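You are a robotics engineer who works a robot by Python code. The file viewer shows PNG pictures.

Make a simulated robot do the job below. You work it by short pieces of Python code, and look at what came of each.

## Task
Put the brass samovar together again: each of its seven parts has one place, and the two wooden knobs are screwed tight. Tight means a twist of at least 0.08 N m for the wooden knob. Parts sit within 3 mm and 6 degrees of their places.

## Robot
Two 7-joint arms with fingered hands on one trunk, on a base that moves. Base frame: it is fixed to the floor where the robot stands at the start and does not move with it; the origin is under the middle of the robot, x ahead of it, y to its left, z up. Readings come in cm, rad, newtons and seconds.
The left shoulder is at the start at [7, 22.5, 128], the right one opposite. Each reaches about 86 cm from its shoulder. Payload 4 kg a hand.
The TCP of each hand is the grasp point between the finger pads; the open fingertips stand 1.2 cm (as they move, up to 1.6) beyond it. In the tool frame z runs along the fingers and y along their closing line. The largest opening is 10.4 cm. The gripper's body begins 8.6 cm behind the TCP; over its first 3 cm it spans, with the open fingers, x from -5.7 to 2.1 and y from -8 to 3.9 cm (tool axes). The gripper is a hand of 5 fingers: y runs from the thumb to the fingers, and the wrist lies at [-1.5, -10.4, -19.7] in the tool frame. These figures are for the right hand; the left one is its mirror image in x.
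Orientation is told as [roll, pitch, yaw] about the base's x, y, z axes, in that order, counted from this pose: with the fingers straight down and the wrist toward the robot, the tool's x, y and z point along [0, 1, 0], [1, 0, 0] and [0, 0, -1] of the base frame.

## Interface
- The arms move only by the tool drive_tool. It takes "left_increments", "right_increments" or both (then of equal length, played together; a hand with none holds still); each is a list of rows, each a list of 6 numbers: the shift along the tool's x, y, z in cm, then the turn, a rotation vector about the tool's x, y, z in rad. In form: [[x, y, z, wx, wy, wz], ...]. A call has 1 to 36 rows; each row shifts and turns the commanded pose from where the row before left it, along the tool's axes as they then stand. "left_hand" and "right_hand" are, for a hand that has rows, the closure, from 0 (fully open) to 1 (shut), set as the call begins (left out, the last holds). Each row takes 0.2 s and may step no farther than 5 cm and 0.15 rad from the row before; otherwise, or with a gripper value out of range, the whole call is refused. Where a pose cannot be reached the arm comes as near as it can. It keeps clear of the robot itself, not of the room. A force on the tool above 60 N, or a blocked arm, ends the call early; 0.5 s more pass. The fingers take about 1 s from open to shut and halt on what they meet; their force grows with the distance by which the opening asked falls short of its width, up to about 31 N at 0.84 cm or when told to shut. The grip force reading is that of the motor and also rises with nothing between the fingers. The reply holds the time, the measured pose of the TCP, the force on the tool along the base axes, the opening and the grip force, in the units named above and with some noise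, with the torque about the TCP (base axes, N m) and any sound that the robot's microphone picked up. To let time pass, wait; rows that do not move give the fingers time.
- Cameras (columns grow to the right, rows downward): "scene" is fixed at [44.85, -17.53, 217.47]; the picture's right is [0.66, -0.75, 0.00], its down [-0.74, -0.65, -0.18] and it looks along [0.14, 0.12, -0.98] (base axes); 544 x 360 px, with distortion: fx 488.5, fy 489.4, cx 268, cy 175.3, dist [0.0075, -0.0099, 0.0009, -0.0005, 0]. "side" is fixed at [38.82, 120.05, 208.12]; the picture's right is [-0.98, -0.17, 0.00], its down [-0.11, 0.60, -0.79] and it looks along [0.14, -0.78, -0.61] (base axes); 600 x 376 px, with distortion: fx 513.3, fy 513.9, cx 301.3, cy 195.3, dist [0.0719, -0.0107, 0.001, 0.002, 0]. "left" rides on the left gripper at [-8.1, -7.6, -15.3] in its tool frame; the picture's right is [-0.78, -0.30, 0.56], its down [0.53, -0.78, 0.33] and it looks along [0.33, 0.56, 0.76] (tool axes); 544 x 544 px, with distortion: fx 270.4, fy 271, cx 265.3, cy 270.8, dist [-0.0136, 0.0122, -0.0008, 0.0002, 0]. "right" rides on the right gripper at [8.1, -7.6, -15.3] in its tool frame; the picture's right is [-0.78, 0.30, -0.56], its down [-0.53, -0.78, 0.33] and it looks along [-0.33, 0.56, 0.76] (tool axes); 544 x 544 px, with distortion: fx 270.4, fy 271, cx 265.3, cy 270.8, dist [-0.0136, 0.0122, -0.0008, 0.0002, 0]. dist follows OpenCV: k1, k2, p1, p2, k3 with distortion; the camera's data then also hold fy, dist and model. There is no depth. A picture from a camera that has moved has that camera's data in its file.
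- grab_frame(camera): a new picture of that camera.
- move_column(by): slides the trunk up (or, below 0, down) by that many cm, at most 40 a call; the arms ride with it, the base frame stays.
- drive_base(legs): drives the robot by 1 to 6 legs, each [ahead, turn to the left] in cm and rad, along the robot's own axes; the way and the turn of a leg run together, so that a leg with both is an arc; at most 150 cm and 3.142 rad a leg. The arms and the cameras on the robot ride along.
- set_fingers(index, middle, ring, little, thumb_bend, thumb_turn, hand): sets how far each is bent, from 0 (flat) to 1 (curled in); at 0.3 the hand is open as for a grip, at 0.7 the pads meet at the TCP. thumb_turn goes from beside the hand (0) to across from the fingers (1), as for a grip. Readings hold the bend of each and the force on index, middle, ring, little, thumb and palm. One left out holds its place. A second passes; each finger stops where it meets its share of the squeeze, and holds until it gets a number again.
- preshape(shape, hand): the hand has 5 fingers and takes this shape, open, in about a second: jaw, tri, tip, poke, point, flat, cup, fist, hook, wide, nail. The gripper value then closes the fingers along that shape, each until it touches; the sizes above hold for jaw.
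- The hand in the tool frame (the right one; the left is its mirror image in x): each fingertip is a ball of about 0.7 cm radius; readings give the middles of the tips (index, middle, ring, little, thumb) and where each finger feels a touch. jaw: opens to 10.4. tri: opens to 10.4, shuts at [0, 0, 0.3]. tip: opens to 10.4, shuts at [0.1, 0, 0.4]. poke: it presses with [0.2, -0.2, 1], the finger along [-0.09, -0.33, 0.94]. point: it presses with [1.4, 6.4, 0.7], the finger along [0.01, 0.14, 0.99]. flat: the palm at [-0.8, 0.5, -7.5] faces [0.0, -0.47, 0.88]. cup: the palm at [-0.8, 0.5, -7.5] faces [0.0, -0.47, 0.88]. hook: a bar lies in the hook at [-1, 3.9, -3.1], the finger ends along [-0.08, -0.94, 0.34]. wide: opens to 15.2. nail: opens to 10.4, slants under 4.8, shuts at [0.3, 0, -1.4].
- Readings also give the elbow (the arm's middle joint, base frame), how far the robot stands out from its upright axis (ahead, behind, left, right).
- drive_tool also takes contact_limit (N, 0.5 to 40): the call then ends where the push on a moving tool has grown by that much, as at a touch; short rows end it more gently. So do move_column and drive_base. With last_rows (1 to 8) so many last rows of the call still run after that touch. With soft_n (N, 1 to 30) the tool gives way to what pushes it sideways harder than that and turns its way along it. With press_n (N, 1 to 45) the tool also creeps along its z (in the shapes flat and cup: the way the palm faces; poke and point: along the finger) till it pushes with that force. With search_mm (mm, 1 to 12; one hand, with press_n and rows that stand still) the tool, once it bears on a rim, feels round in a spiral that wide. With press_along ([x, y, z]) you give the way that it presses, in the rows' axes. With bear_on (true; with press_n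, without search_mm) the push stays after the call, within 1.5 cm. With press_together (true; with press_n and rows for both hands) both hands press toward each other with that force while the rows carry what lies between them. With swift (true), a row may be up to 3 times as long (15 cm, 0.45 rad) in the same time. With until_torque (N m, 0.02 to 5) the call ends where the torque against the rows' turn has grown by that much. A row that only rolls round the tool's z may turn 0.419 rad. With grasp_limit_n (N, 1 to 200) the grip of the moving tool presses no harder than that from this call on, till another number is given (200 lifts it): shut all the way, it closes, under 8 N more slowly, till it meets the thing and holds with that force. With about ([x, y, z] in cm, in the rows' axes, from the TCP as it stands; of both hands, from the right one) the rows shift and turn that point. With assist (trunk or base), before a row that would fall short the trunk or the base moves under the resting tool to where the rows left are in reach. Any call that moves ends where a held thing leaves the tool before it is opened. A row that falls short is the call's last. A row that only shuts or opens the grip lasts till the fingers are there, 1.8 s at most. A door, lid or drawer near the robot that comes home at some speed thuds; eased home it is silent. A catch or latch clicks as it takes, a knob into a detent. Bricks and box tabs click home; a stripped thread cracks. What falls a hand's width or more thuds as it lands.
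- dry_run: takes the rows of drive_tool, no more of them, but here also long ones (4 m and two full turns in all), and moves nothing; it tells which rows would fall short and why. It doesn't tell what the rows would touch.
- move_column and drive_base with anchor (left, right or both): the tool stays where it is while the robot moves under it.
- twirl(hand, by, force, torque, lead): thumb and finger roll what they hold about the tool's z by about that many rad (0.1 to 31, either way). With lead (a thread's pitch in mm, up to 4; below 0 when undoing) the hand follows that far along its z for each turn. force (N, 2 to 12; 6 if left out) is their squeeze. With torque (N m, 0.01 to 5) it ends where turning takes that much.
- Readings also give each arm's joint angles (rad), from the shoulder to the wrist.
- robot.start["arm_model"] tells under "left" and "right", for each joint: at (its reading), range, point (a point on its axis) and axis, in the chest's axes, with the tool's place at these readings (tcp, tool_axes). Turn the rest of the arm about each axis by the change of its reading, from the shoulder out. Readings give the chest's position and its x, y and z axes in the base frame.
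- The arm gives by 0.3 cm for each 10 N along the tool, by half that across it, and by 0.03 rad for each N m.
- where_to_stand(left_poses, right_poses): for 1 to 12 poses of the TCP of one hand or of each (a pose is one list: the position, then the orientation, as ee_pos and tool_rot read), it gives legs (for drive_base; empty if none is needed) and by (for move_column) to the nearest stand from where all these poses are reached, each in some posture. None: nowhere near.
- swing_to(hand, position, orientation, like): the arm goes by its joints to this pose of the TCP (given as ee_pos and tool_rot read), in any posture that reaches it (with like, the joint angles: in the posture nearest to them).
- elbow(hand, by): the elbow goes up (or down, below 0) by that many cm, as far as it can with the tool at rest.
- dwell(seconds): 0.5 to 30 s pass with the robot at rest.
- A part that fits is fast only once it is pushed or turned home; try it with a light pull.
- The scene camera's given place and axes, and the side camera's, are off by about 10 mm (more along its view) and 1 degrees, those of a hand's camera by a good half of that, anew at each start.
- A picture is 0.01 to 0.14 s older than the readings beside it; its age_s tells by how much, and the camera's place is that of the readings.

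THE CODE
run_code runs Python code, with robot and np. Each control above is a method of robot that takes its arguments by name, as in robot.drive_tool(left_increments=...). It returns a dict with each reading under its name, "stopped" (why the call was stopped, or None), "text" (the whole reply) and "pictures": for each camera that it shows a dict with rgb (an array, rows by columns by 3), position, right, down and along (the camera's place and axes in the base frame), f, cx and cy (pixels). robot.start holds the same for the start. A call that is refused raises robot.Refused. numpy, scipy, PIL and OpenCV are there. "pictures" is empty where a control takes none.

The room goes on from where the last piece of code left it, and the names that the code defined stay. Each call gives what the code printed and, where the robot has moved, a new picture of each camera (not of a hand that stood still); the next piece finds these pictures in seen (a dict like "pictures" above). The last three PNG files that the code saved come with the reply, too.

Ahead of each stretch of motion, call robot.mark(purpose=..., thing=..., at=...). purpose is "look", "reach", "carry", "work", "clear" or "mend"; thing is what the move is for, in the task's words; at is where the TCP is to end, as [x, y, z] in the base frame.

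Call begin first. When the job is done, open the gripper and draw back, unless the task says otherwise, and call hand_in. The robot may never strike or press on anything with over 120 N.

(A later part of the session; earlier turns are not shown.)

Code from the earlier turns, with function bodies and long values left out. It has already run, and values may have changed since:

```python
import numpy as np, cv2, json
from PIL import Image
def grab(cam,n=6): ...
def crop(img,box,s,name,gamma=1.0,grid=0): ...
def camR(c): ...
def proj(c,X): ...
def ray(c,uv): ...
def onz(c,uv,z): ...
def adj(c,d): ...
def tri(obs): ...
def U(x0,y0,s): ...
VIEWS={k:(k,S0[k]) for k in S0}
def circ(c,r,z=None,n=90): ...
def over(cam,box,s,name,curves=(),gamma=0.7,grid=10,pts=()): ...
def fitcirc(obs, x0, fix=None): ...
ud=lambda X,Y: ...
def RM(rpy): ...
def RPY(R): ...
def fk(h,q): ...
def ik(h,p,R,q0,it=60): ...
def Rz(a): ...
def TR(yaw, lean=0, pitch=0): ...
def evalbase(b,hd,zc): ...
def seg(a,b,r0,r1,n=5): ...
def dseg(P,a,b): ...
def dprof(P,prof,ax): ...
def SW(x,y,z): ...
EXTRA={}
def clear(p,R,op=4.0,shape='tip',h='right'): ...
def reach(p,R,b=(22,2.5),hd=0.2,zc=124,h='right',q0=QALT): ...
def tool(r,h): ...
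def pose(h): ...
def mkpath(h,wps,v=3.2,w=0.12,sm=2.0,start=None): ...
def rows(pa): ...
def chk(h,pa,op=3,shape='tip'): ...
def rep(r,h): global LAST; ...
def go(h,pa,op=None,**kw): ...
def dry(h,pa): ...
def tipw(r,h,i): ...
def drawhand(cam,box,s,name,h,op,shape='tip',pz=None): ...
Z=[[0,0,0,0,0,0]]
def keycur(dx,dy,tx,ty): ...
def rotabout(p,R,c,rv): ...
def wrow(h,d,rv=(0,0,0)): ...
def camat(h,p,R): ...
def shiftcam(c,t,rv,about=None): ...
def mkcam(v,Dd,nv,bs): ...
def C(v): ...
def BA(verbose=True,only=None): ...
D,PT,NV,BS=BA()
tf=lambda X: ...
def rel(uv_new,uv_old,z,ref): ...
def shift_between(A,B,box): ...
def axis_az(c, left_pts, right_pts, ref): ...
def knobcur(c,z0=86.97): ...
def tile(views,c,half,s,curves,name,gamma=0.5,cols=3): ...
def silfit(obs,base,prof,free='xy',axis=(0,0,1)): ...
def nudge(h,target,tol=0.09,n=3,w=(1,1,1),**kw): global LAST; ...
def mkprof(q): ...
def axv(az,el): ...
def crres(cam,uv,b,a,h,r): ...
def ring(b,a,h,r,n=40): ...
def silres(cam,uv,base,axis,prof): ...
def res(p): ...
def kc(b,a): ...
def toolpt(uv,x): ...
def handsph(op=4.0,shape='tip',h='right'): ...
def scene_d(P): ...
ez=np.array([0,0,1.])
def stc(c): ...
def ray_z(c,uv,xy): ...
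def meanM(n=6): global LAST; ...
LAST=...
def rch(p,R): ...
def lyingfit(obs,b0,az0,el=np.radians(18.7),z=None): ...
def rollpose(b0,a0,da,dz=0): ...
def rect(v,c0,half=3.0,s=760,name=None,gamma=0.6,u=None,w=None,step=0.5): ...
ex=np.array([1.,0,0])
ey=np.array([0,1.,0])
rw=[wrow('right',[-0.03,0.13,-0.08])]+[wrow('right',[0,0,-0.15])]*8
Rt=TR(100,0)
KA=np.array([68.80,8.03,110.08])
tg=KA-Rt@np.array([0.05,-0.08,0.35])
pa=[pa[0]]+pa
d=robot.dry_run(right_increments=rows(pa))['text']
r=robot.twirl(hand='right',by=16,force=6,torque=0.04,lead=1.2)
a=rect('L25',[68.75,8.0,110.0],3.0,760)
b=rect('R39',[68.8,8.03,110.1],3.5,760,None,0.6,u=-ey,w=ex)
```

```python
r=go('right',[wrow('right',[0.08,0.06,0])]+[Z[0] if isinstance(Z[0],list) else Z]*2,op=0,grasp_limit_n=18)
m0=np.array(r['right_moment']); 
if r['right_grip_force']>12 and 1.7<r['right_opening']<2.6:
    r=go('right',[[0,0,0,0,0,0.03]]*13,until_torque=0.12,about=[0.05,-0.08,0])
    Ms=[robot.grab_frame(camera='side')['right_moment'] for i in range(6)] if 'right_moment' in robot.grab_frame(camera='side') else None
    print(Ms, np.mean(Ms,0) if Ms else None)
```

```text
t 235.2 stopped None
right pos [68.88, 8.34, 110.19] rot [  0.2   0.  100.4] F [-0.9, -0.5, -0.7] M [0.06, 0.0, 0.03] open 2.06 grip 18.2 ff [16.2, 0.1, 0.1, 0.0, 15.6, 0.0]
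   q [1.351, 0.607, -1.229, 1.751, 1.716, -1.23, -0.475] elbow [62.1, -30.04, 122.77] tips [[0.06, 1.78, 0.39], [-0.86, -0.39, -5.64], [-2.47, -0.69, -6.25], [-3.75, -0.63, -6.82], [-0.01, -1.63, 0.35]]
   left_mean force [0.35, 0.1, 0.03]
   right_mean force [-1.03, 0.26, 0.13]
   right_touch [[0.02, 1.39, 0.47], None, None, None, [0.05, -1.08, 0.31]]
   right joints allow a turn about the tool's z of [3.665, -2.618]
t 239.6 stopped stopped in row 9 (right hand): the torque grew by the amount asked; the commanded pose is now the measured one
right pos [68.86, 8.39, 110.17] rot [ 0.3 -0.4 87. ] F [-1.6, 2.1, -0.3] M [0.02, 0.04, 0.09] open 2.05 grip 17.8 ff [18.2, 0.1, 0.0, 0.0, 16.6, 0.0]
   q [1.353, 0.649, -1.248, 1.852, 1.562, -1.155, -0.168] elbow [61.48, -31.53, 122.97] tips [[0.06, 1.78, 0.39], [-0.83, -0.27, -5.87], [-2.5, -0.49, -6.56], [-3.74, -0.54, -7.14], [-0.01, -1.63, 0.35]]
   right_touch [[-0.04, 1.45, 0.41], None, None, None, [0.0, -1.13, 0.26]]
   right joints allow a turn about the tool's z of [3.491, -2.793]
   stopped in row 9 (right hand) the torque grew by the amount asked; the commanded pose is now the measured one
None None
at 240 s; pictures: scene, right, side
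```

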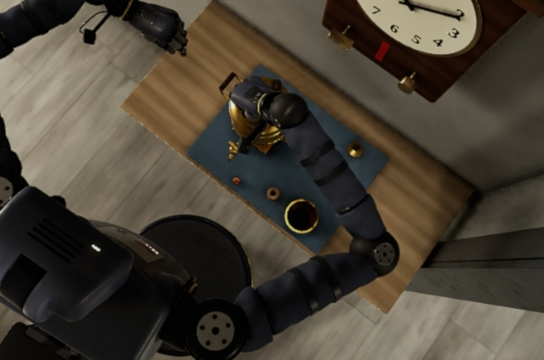

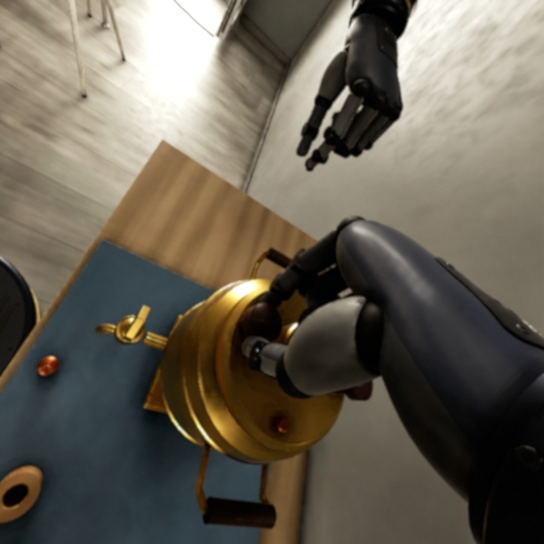

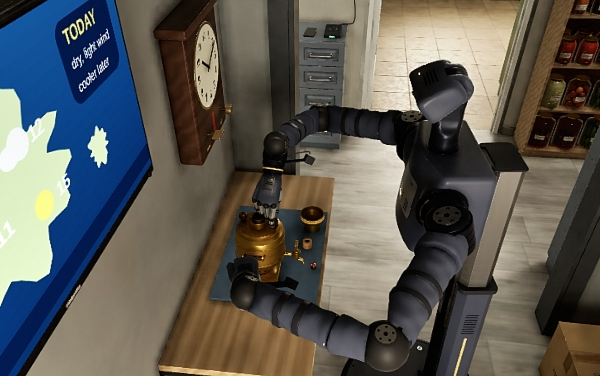

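```python
Ms=[];Fs=[]
for i in range(4):
    r=robot.dwell(seconds=0.5); Ms.append(r['right_moment']); Fs.append(r['right_mean force'])
LAST=r
print(Ms,np.mean(Ms,0),np.mean(Fs,0)); print([k for k in r if 'mean' in k])
```

```text
[[0.0, 0.01, 0.15], [0.02, 0.04, 0.12], [0.02, 0.03, 0.09], [0.02, 0.02, 0.1]] [0.015 0.025 0.115] [-1.9475  1.61   -0.15  ]
['left_mean force', 'right_mean force']
at 242 s; pictures: scene, side
```

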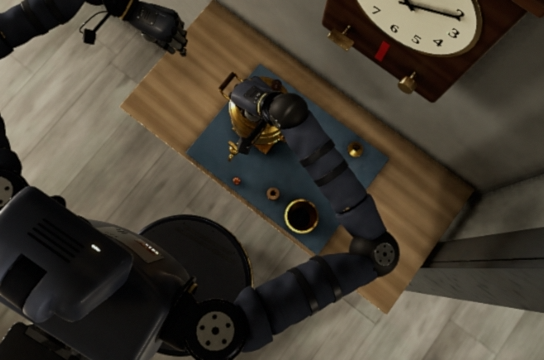

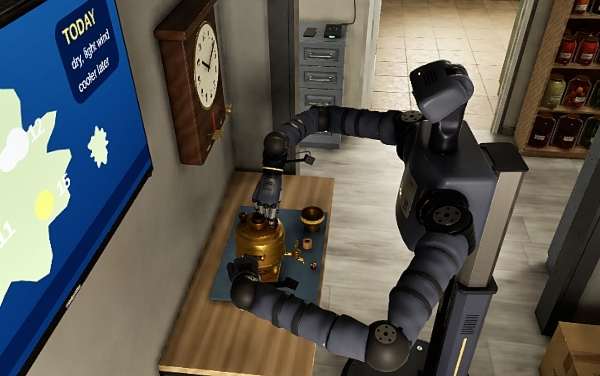

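```python
r=go('right',[[0,0,0,0,0,0.028]]*2+[[0]*6],about=[0.05,0.0,0])
Ms=[r['right_moment']]
for i in range(3):
    r=robot.dwell(seconds=0.5); Ms.append(r['right_moment'])
LAST=r
print(Ms,np.mean(Ms,0),r['right_mean force'])
VIEWS['R40']=('right',grab('right',8))
VC=np.array([57.57,2.83,86.97])
tile(['R36','R37','R38','R39','R40','sc9'],VC+[0,0,0.8],2.5,500,[ring(VC,ez,0,1.0),ring(VC,ez,1.6,1.0)],'b.png',gamma=0.6,cols=3)
tile(['R36','R37','R38','R39','R40','sc9'],VC+[0,0,0.8],2.5,500,[],'c.png',gamma=0.6,cols=3)
```

```text
t 242.3 stopped None
right pos [68.57, 8.32, 110.16] rot [ 0.3 -0.4 84.1] F [-3.0, 2.4, 0.7] M [0.02, 0.01, 0.11] open 2.05 grip 18.3 ff [18.8, 0.1, 0.0, 0.0, 16.6, 0.0]
   q [1.354, 0.656, -1.251, 1.873, 1.524, -1.147, -0.096] elbow [61.63, -31.52, 123.05] tips [[0.06, 1.78, 0.39], [-0.83, -0.27, -5.87], [-2.5, -0.49, -6.56], [-3.74, -0.54, -7.14], [-0.06, -1.59, 0.25]]
   right_touch [[-0.14, 1.46, 0.37], None, None, None, [0.03, -1.09, 0.34]]
   right joints allow a turn about the tool's z of [2.967, -2.793]
[[0.02, 0.01, 0.11], [0.02, 0.0, 0.13], [0.0, -0.02, 0.14], [0.02, -0.03, 0.16]] [ 0.015 -0.01   0.135] [-1.48, 2.15, -0.25]
at 244 s; pictures: scene, side, b.png, c.png
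```

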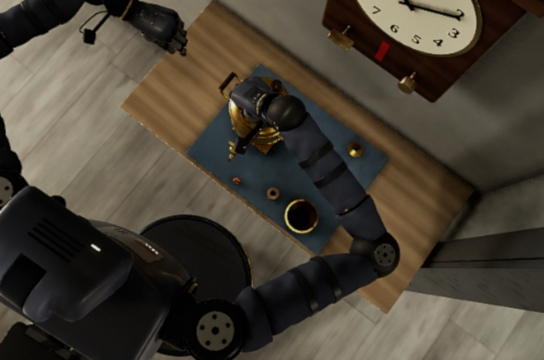

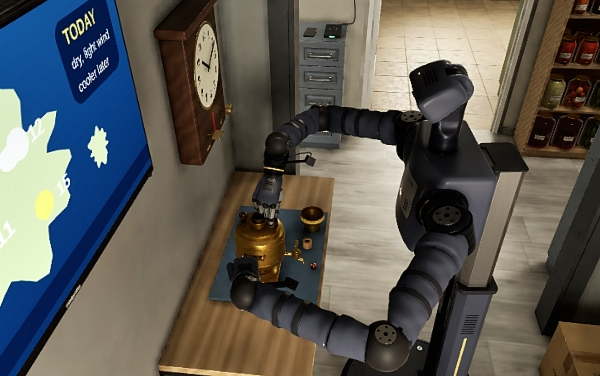

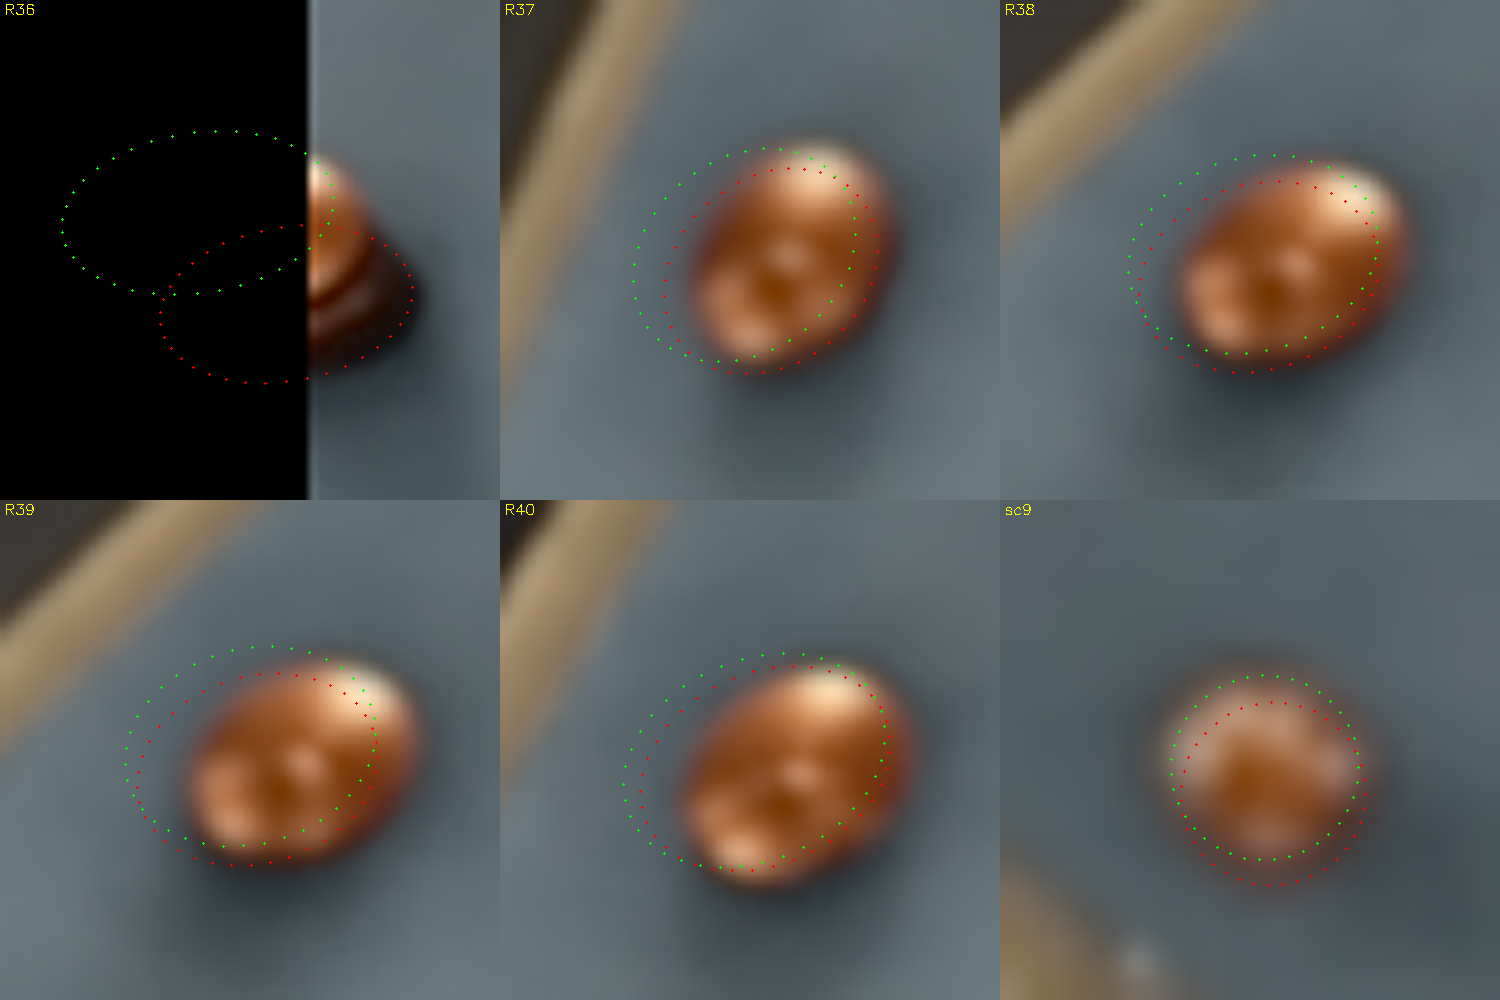

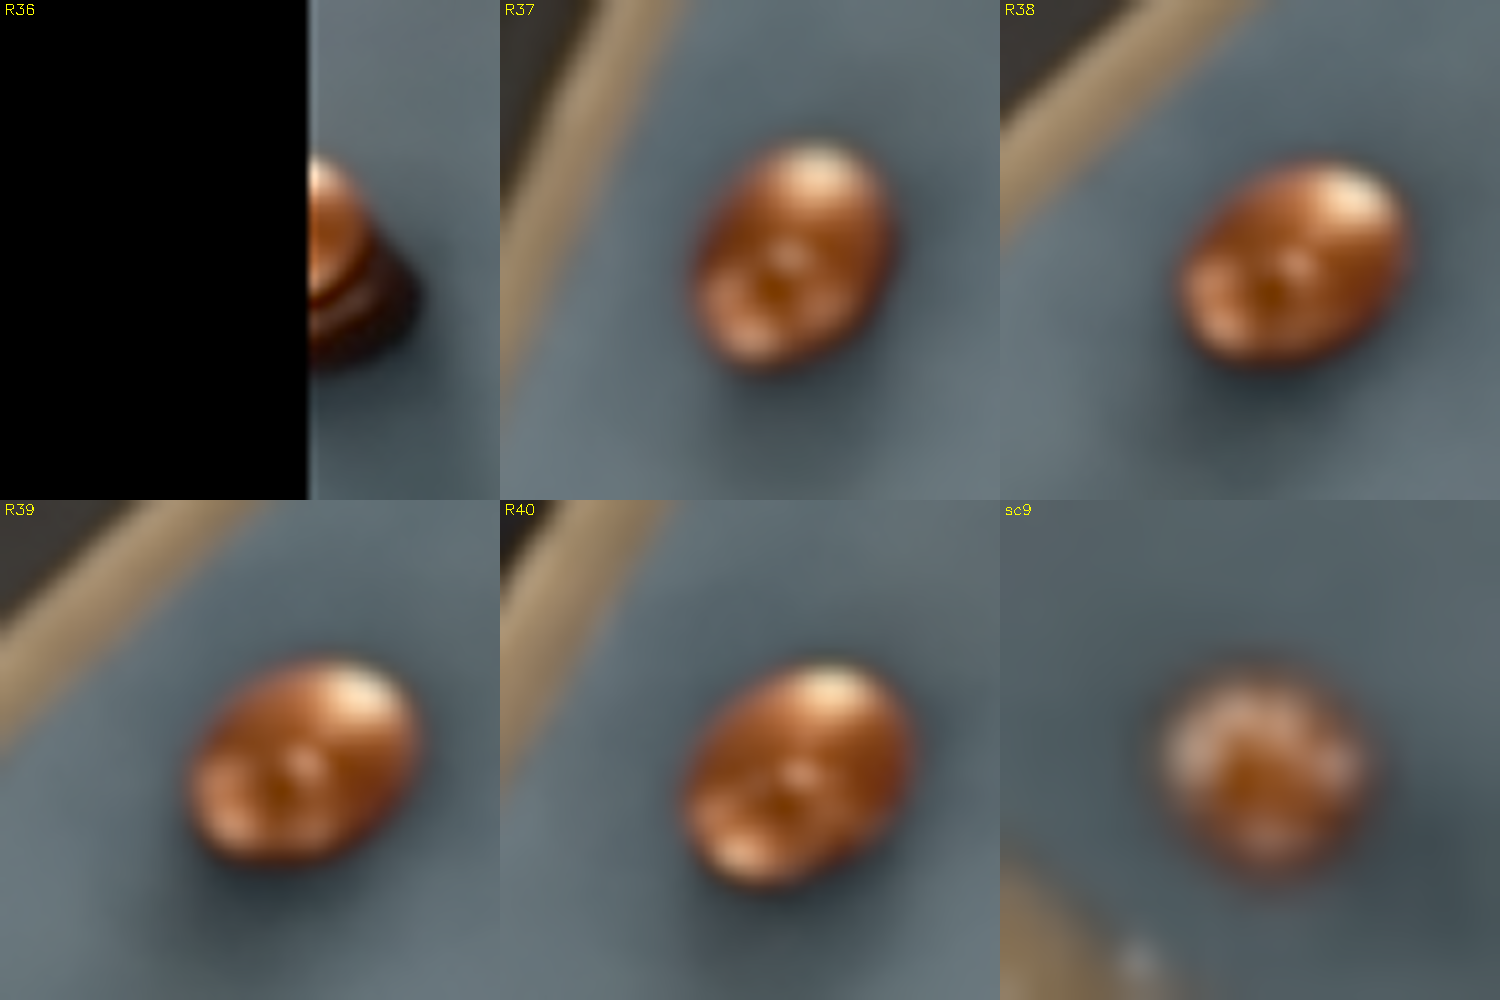

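```python
L=[]
for v in VIEWS:
    try:
        c=C(v)
    except Exception as e: continue
    d=VC+[0,0,0.8]-c['position']; uv=proj(c,VC+[0,0,0.8])[0]; H,W=c['rgb'].shape[:2]
    if d@c['along']>0 and 8<uv[0]<W-8 and 8<uv[1]<H-8 and np.linalg.norm(d)<60:
        L.append((round(np.linalg.norm(d),1),round(np.degrees(np.arcsin(-d[2]/np.linalg.norm(d)))),round(np.degrees(np.arctan2(d[1],d[0]))),v))
L.sort(); print(L)
vs=[l[3] for l in L if l[1]<65][:8]
A=[rect(v,VC+[0,0,0.8],2.0,380,None,0.55) for v in vs]
while len(A)%4: A.append(np.zeros_like(A[0]))
Image.fromarray(np.vstack([np.hstack(A[i:i+4]) for i in range(0,len(A),4)])).save('b.png')
```

```text
[(np.float64(27.7), 46, 72, 'L2'), (np.float64(27.7), 46, 72, 'L3'), (np.float64(28.7), 34, 107, 'R7'), (np.float64(28.7), 35, 107, 'R8'), (np.float64(30.4), 39, 107, 'R9'), (np.float64(30.9), 48, 69, 'L1'), (np.float64(32.5), 78, 39, 'L4'), (np.float64(37.3), 85, 160, 'R40'), (np.float64(37.8), 81, 148, 'R39'), (np.float64(37.9), 81, 147, 'R38'), (np.float64(38.7), 59, 107, 'Rc'), (np.float64(41.4), 79, 166, 'R37'), (np.float64(41.8), 79, -133, 'R10'), (np.float64(46.3), 40, 55, 'R1'), (np.float64(49.8), 40, -90, 'L10'), (np.float64(49.8), 41, -90, 'L7'), (np.float64(49.9), 40, -90, 'L8'), (np.float64(49.9), 40, -90, 'L9'), (np.float64(50.0), 40, -90, 'L11'), (np.float64(50.0), 40, -90, 'L12'), (np.float64(50.0), 40, -90, 'L13'), (np.float64(50.0), 40, -90, 'L14'), (np.float64(50.0), 40, -90, 'L15'), (np.float64(50.0), 40, -90, 'L16'), (np.float64(50.0), 40, -90, 'L17'), (np.float64(50.0), 40, -90, 'L18'), (np.float64(50.0), 40, -90, 'L19'), (np.float64(50.0), 40, -90, 'L20'), (np.float64(50.0), 40, -90, 'L21'), (np.float64(50.0), 40, -90, 'L22'), (np.float64(50.0), 40, -90, 'L23'), (np.float64(50.0), 40, -90, 'L24'), (np.float64(50.0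), 40, -90, 'L25'), (np.float64(53.9), 75, -31, 'left')]
L2 u [ 0.95 -0.31  0.  ] px/cm 94.8 elev 45.7 cam [ 51.6 -15.6 107.6]
L3 u [ 0.95 -0.31  0.  ] px/cm 94.8 elev 45.7 cam [ 51.6 -15.6 107.6]
R7 u [0.96 0.29 0.  ] px/cm 94.8 elev 34.3 cam [ 64.5 -19.9 104. ]
R8 u [0.96 0.29 0.  ] px/cm 94.8 elev 34.6 cam [ 64.5 -19.7 104. ]
R9 u [0.96 0.29 0.  ] px/cm 94.8 elev 39.2 cam [ 64.4 -19.8 107. ]
L1 u [ 0.93 -0.36  0.  ] px/cm 94.8 elev 48.2 cam [ 50.1 -16.4 110.8]
Rc u [0.96 0.29 0.  ] px/cm 94.8 elev 58.9 cam [ 63.3 -16.3 121. ]
R1 u [ 0.82 -0.57  0.  ] px/cm 94.8 elev 40.3 cam [ 37.4 -26.2 117.8]
at 244 s; pictures: b.png
```

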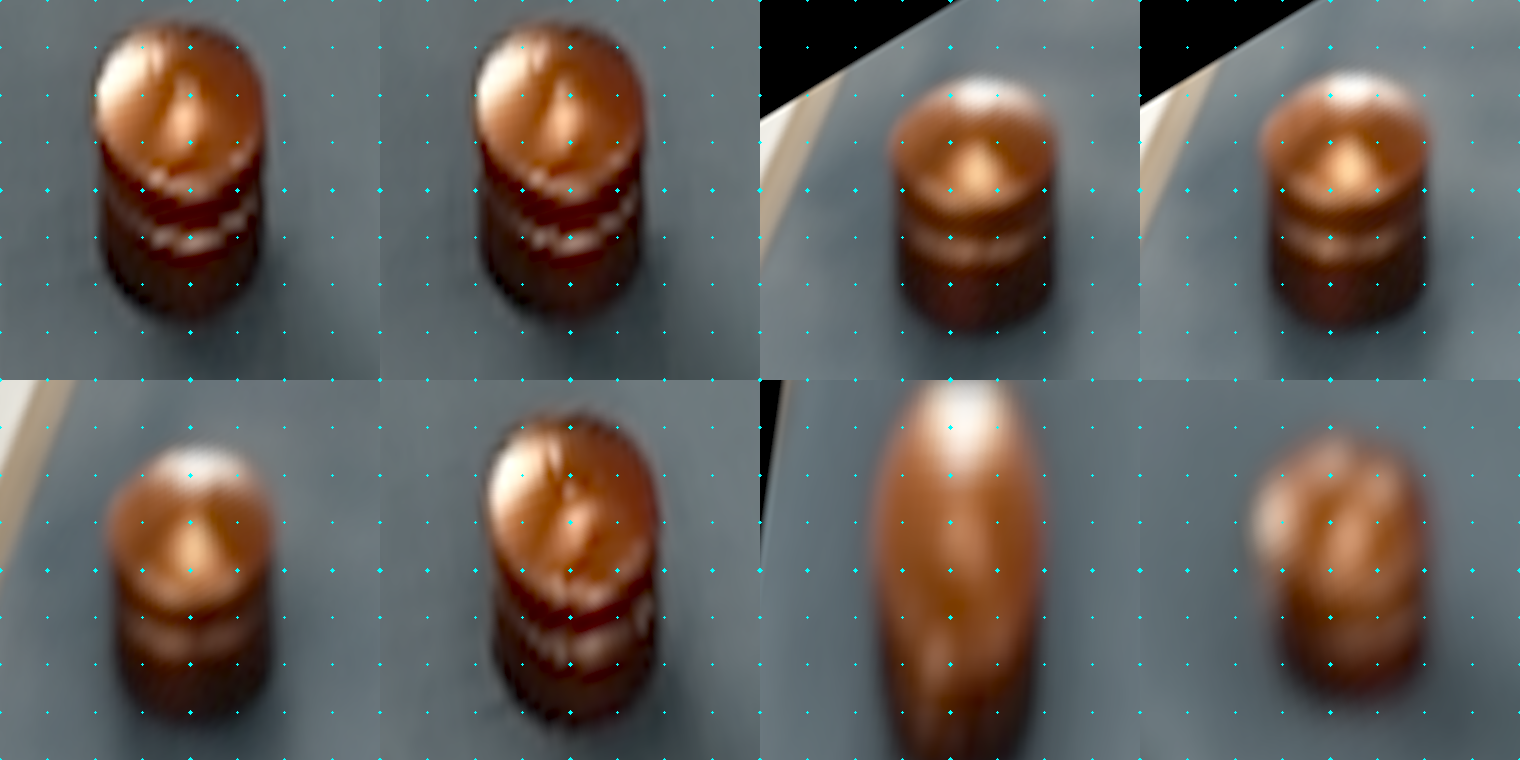

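```python
A=[rect(v,[57.7,3.1,88.25],2.0,380,None,0.7,u=-ey,w=ex) for v in ['R37','R38','R40','sc9']]
Image.fromarray(np.hstack(A)).save('b.png')
KAx=np.array([68.85,8.25])
EXTRA['knobA']=lambda P: np.maximum(np.hypot(P[:,0]-68.85,P[:,1]-8.25)-1.3,P[:,2]-110.9)
for yaw in (20,0,-15,-30,-45):
    R=TR(yaw); t=np.array([57.75,3.1,87.9])-R@np.array([0,0,0.37])
    c=clear(t,R,3.0,'tri'); t2=np.array([73.7,3.35,108.85])-R@np.array([0,0,0.37]); c2=clear(t2,R,2.6,'tri')
    print(yaw,{k:c[k] for k in ('tap','key','body','handle','stand','crown','table')},{k:c2[k] for k in ('body','knobA','knobB','clock')})
```

```text
R37 u [-0. -1. -0.] px/cm 94.8 elev 78.6 cam [ 65.5   0.9 128.3]
R38 u [-0. -1. -0.] px/cm 94.8 elev 80.9 cam [ 62.5  -0.4 125.3]
R40 u [-0. -1. -0.] px/cm 94.8 elev 85.2 cam [ 60.5   1.8 124.9]
sc9 u [-0. -1. -0.] px/cm 94.8 elev 79.2 cam [ 45.4 -18.2 217.3]
20 {'tap': 0.2, 'key': 2.6, 'body': 4.6, 'handle': 9.1, 'stand': 4.6, 'crown': 10.0, 'table': 0.2} {'body': 0.2, 'knobA': 3.5, 'knobB': 1.5, 'clock': 12.9}
0 {'tap': 0.8, 'key': 2.6, 'body': 4.8, 'handle': 10.3, 'stand': 4.2, 'crown': 9.7, 'table': 0.2} {'body': 0.2, 'knobA': 2.4, 'knobB': 2.1, 'clock': 14.0}
-15 {'tap': 1.4, 'key': 2.9, 'body': 4.9, 'handle': 10.3, 'stand': 4.5, 'crown': 9.3, 'table': 0.2} {'body': 0.2, 'knobA': 1.9, 'knobB': 2.9, 'clock': 13.8}
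-30 {'tap': 2.2, 'key': 3.2, 'body': 5.2, 'handle': 10.1, 'stand': 4.7, 'crown': 9.3, 'table': 0.2} {'body': 0.2, 'knobA': 1.3, 'knobB': 3.8, 'clock': 13.7}
-45 {'tap': 2.6, 'key': 3.3, 'body': 5.7, 'handle': 10.0, 'stand': 3.9, 'crown': 9.8, 'table': 0.2} {'body': -0.1, 'knobA': 1.1, 'knobB': 4.4, 'clock': 13.9}
at 244 s; pictures: b.png
```

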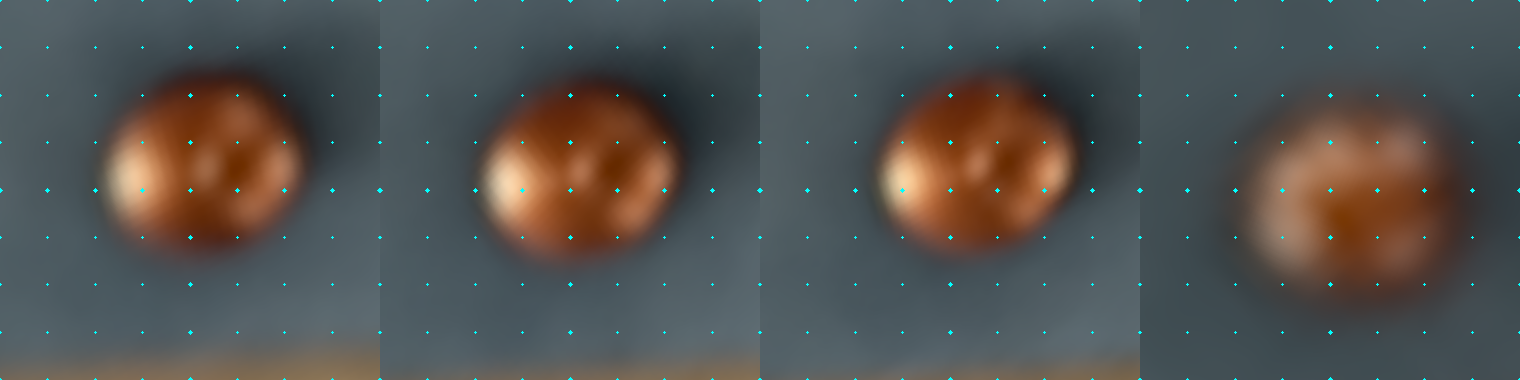

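```python
VC=np.array([57.8,2.9,86.97]); TP=np.array([0,0,0.37])
p0,R0_=pose('right'); print(p0)
up=(np.array([68.3,7.8,114.0]),TR(80))
Rv=TR(-25); tv=VC+[0,0,0.95]-Rv@TP
wps=[(p0+[0,0,1.5],None,0.9),up,(np.array([61.5,2.5,112.0]),TR(35)),(np.array([57.6,1.8,101.0]),TR(-15)),(tv+[0,0,4.0],Rv),(tv,Rv,1.0)]
pa=mkpath('right',wps,v=3.0,w=0.13,sm=2.0)
chk('right',pa[3:],3.2,'tri'); dry('right',pa)
print(rch(tv,Rv))
```

```text
[ 68.6    8.32 110.17]
22 rows; clearance {'body': 2.2, 'handle': 7.6, 'tap': 2.1, 'wall': 21.2, 'clock': 11.6, 'door': 38.5, 'table': 0.2, 'crown': 9.1, 'cap': 25.4, 'key': 2.1, 'knobB': 6.4, 'stand': 4.8, 'vent': 0.5, 'knobA': 0.5}
every row is in reach
right fingertips at the last pose, as now bent (base frame): [[59.6, 2.1, 87.9], [57.4, 2.3, 94.1], [56.5, 0.9, 94.8], [55.9, -0.2, 95.4], [56.5, 3.6, 88.0]]
([0.99, 0.35, -1.75, 2.08, 0.46, -2.01, 2.34], 0.02, 0.0, [59.0, -23.0, 111.0])
at 244 s; pictures: scene, side
```

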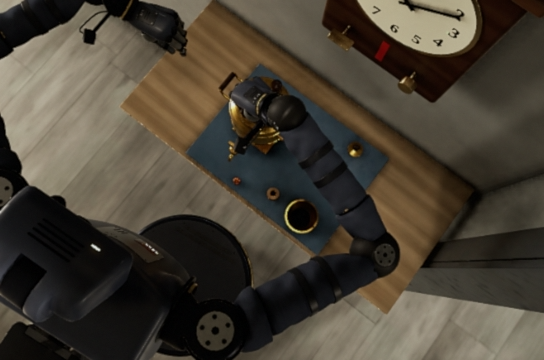

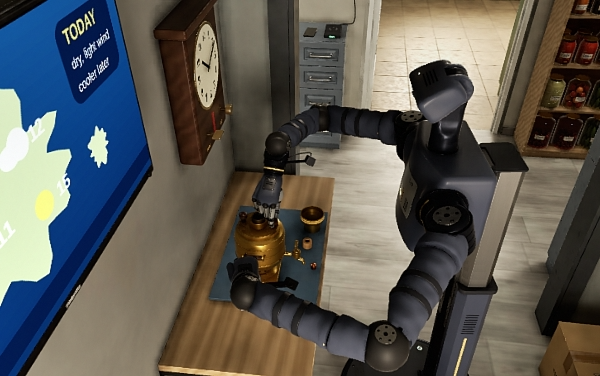

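```python
print([j['range'] for j in robot.start['arm_model']['right']['joints']] if 'joints' in robot.start['arm_model']['right'] else robot.start['arm_model']['right'])
for yaw in (0,-10,-15,-20):
    Rv=TR(yaw); tv=VC+[0,0,0.95]-Rv@TP
    cs=[clear(tv+[0,-0.15*dz*(dz>3),dz],Rv,3.0,'tri') for dz in (0,2,4,6,8,10,12)]
    print(yaw,rch(tv,Rv),[c['tap'] for c in cs],[c['key'] for c in cs])
```

```text
{'at': [1.33518, 0.88017, -0.74718, 1.9799, -2.02685, 1.82649, -2.32705], 'range': [[-1.15192, 2.96706], [-0.40143, 2.56563], [-2.56563, 2.56563], [0.03491, 2.51327], [-2.86234, 2.86234], [-2.00713, 2.00713], [-3.00197, 3.00197]], 'point': [[6.97, -15.5, 0.01], [6.97, -22.5, 0.01], [13.11, -30.13, -1.46], [28.78, -47.07, -3.71], [34.21, -41.16, 2.45], [42.17, -26.32, 15.13], [45.48, -26.32, 10.74]], 'axis': [[0.0, -1.0, 0.0], [-0.2333, 0.0, -0.9724], [0.6195, -0.7708, -0.1486], [-0.3913, -0.4673, 0.7928], [0.3779, 0.7039, 0.6015], [-0.581, 0.6861, -0.4378], [0.6018, 0.0, -0.7987]], 'slides': [False, False, False, False, False, False, False], 'tcp': [52.61, -24.82, -4.6], 'tool_axes': [[-0.0001, 1.0, -0.0001], [1.0, 0.0001, 0.0], [0.0, -0.0001, -1.0]]}
0 ([0.59, 0.5, -1.39, 2.2, 0.02, -1.82, 1.58], 0.0, 0.19, [51.0, -29.0, 104.0]) [0.9, 1.0, 1.6, 2.0, 2.6, 3.3, 4.3] [2.7, 1.4, 1.6, 1.8, 2.1, 2.5, 3.0]
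-10 ([0.69, 0.45, -1.49, 2.16, 0.1, -1.94, 1.81], 0.0, 0.07, [53.0, -27.0, 105.0]) [1.3, 1.4, 2.2, 2.7, 3.1, 3.8, 4.7] [2.9, 1.7, 1.9, 2.2, 2.6, 3.1, 3.5]
-15 ([0.78, 0.42, -1.57, 2.13, 0.19, -1.98, 1.98], 0.0, 0.03, [55.0, -26.0, 106.0]) [1.6, 1.7, 2.5, 3.0, 3.4, 3.9, 4.8] [3.0, 1.9, 2.2, 2.4, 2.9, 3.4, 3.8]
-20 ([0.88, 0.39, -1.66, 2.11, 0.32, -2.0, 2.16], 0.0, 0.0, [57.0, -24.0, 108.0]) [1.8, 2.0, 2.8, 3.3, 3.7, 4.1, 5.0] [3.1, 2.1, 2.4, 2.7, 3.2, 3.7, 4.2]
at 244 s; pictures: none, as the robot has not moved
```

```python
robot.mark(purpose="clear",thing="wooden knob",at=[68.3,7.8,114.2])
p0,R0_=pose('right')
pa=mkpath('right',[(p0+[0.1,0,1.6],None,1.0),(np.array([68.3,7.8,114.2]),TR(80))],v=2.0,w=0.1,sm=1.0); pa=[pa[0],pa[0]]+pa
r=go('right',pa,op=4.0)
Rv=TR(-10); tv=VC+[0,0,0.95]-Rv@TP
robot.mark(purpose="reach",thing="copper vent cap",at=tv.round(1).tolist())
LAST=robot.preshape(shape='tri',hand='right')
pa=mkpath('right',[(np.array([61.5,2.5,113.0]),TR(40)),(np.array([57.4,1.6,102.0]),TR(-5)),(tv+[-0.1,-0.3,6.0],Rv),(tv+[0,0,2.4],Rv,1.8)],v=3.0,w=0.13,sm=2.0)
chk('right',pa,3.2,'tri')
d=robot.dry_run(right_increments=rows(pa))['text']; print(d)
if 'every row is in reach' in d:
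    r=go('right',pa,op=3.2); print(tv+[0,0,2.4])
    VIEWS['R41']=('right',grab('right',8)); VIEWS['L26']=('left',grab('left',8)); NV['L26']=NV['L7']
    tile(['R41','L26'],VC+[0,0,1.5],4,760,[ring(VC,ez,0,0.87),ring(VC,ez,1.3,0.87)],'b.png',gamma=0.6,cols=2)
```

```text
t 246.3 stopped None
right pos [68.56, 7.87, 114.15] rot [ 0.  -0.2 79.4] F [-0.2, 0.3, -0.1] M [-0.03, 0.02, 0.0] open 4.0 grip 0.1 ff [0.0, 0.0, 0.0, 0.1, 0.0, 0.1]
   q [1.428, 0.663, -1.216, 1.909, 1.525, -1.21, 0.038] elbow [61.54, -31.77, 125.18] tips [[0.04, 2.69, 0.39], [-0.96, -0.35, -4.7], [-2.59, -0.64, -5.52], [-3.68, -0.86, -6.21], [-0.18, -2.78, 0.36]]
   right joints allow a turn about the tool's z of [3.316, -2.967]
18 rows; clearance {'body': 3.0, 'handle': 7.8, 'tap': 1.5, 'wall': 21.0, 'clock': 12.0, 'door': 38.4, 'table': 2.6, 'crown': 9.6, 'cap': 26.0, 'key': 1.5, 'knobB': 7.5, 'stand': 5.8, 'vent': 1.3, 'knobA': 1.5}
every row is in reach
right fingertips at the last pose, as now bent (base frame): [[63.5, 2.4, 90.5], [63.0, 0.8, 90.4], [56.7, 0.4, 96.4], [56.3, -0.7, 97.0], [51.9, 3.7, 90.6]]
t 251.3 stopped None
right pos [57.76, 2.79, 90.66] rot [-0.3 -0.1 -9.7] F [0.4, 0.4, -0.2] M [-0.01, 0.01, 0.02] open 3.05 grip 0.0 ff [0.1, 0.0, 0.1, 0.0, 0.1, 0.0]
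   q [1.299, 0.349, -2.016, 2.211, 0.581, -1.792, 2.365] elbow [63.09, -22.0, 118.92] tips [[0.82, 2.32, 0.39], [-0.89, 2.29, 0.42], [-2.49, -0.73, -5.46], [-3.59, -0.78, -6.14], [-0.02, -2.34, 0.31]]
   right joints allow a turn about the tool's z of [0.698, -1.745]
[57.8   2.9  90.69]
at 251 s; pictures: scene, right, side, b.png
```

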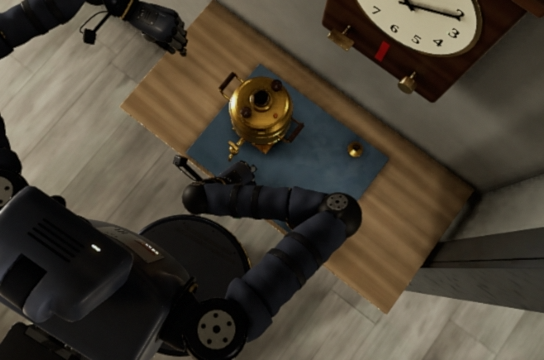

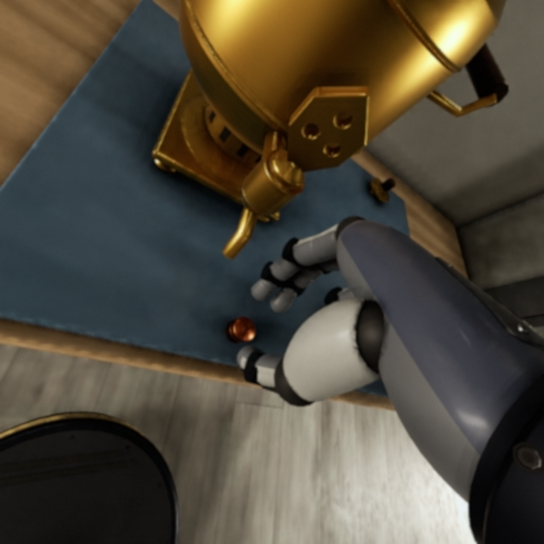

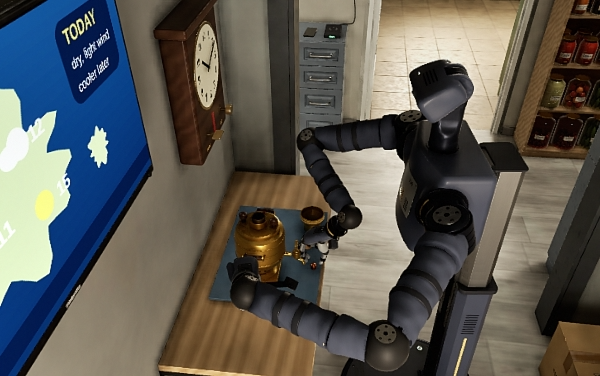

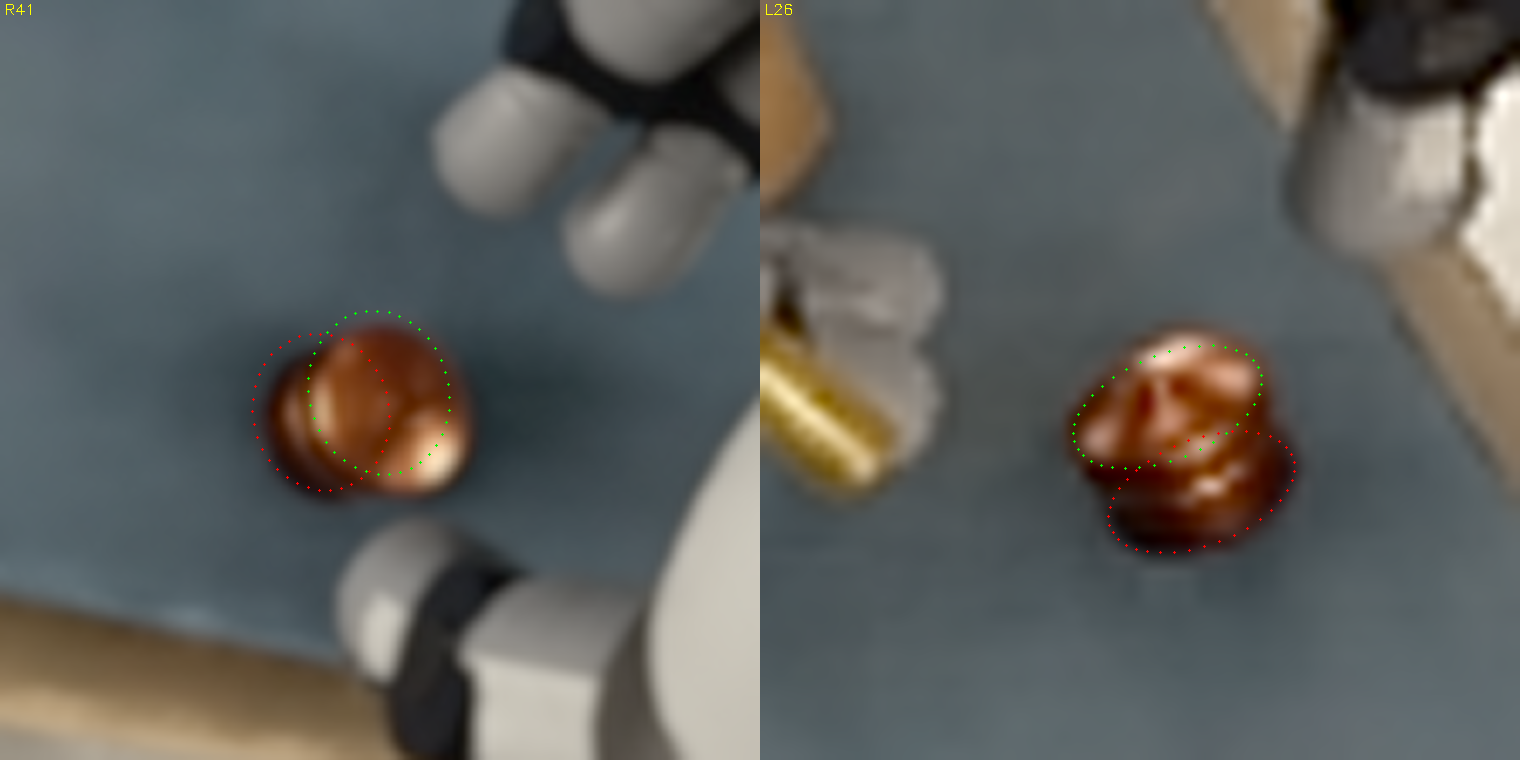

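```python
A=[rect('R41',[57.8,2.9,88.25],2.0,500,None,0.6,u=-ey,w=ex),rect('R41',[57.8,2.9,86.97],2.0,500,None,0.5,u=-ey,w=ex),rect('L26',[57.8,2.9,89.0],4.0,500,None,0.6)]
Image.fromarray(np.hstack(A)).save('b.png')
T=[tipw(LAST,'right',i) for i in (0,1,4)]; print(np.round(T,2))
def sph(c,cam,r=0.7):
    d=c-cam['position']; d/=np.linalg.norm(d); return ring(c,d,0,r)
tile(['R41'],VC+[0,0,2.5],4,700,[sph(t,C('R41')) for t in T],'c.png',gamma=0.6,cols=1)
```

```text
R41 u [-0. -1. -0.] px/cm 124.8 elev 58.4 cam [ 51.9  11.6 105.4]
R41 u [-0. -1. -0.] px/cm 124.8 elev 60.2 cam [ 51.9  11.6 105.4]
L26 u [-1.   -0.01  0.  ] px/cm 62.4 elev 39.3 cam [ 57.5  40.9 120.1]
[[60.18  3.21 90.27]
 [59.87  1.53 90.25]
 [55.45  3.16 90.35]]
at 251 s; pictures: b.png, c.png
```

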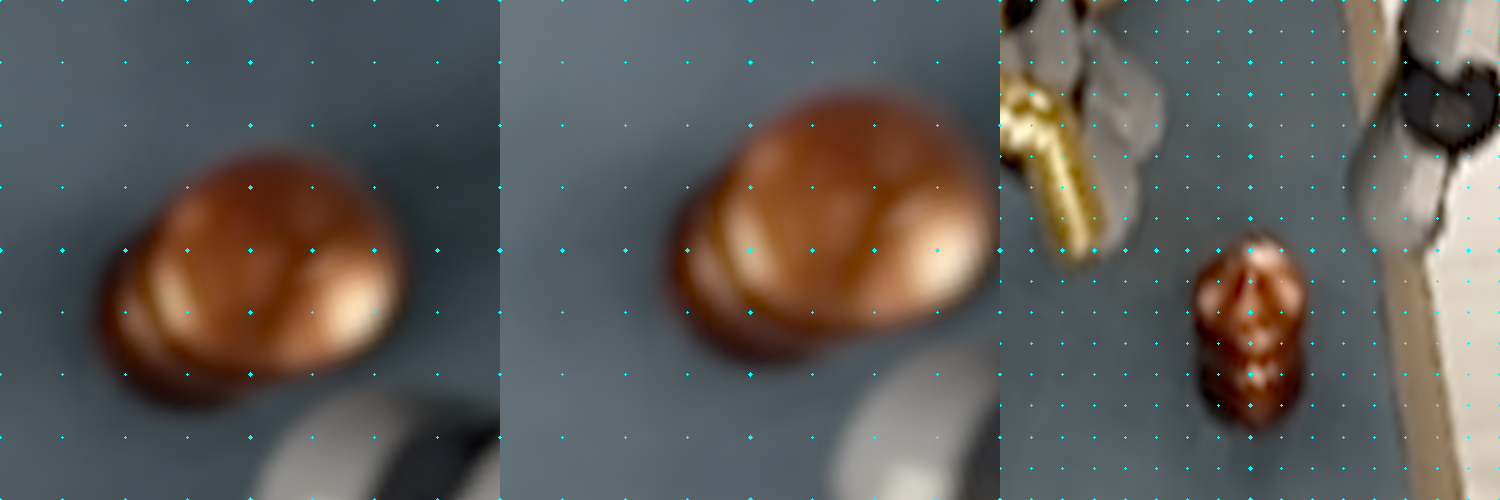

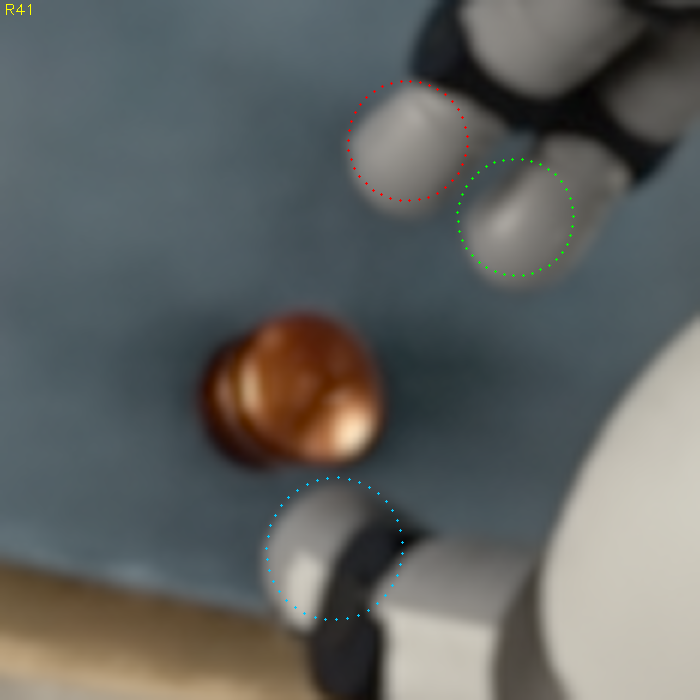

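```python
VC=np.array([57.75,2.75,86.97]); tv=np.array([57.65,2.80,88.33])
d=tv-pose('right')[0]
r=go('right',[wrow('right',d*f) for f in (0.35,0.3,0.2,0.15)],op=2.5,contact_limit=3)
VIEWS['R42']=('right',grab('right',8)); VIEWS['L27']=('left',grab('left',8)); NV['L27']=NV['L7']
T=[tipw(LAST,'right',i) for i in (0,1,4)]; print(np.round(T,2))
A=[rect('R42',[57.75,2.75,88.0],3.0,700,None,0.6,u=-ey,w=ex),rect('L27',[57.75,2.75,88.0],3.0,700,None,0.6)]
Image.fromarray(np.hstack(A)).save('b.png')
```

```text
t 252.7 stopped None
right pos [57.67, 2.55, 88.58] rot [-0.3 -0.1 -9.7] F [0.3, 0.2, 0.5] M [-0.02, 0.01, 0.03] open 2.64 grip 0.0 ff [0.1, 0.0, 0.0, 0.1, 0.1, 0.1]
   q [1.269, 0.339, -2.056, 2.168, 0.538, -1.756, 2.375] elbow [62.59, -21.89, 118.26] tips [[0.79, 1.92, 0.42], [-0.93, 1.88, 0.3], [-2.48, -0.67, -5.58], [-3.58, -0.77, -6.2], [-0.05, -2.13, 0.22]]
   right joints allow a turn about the tool's z of [0.698, -1.745]
[[59.7   3.   88.16]
 [59.37  1.32 88.29]
 [55.56  2.86 88.36]]
R42 u [-0. -1. -0.] px/cm 116.5 elev 55.1 cam [ 52.   11.6 103.2]
L27 u [-1.   -0.01  0.  ] px/cm 116.5 elev 40.1 cam [ 57.5  40.9 120.1]
at 253 s; pictures: scene, right, side, b.png
```

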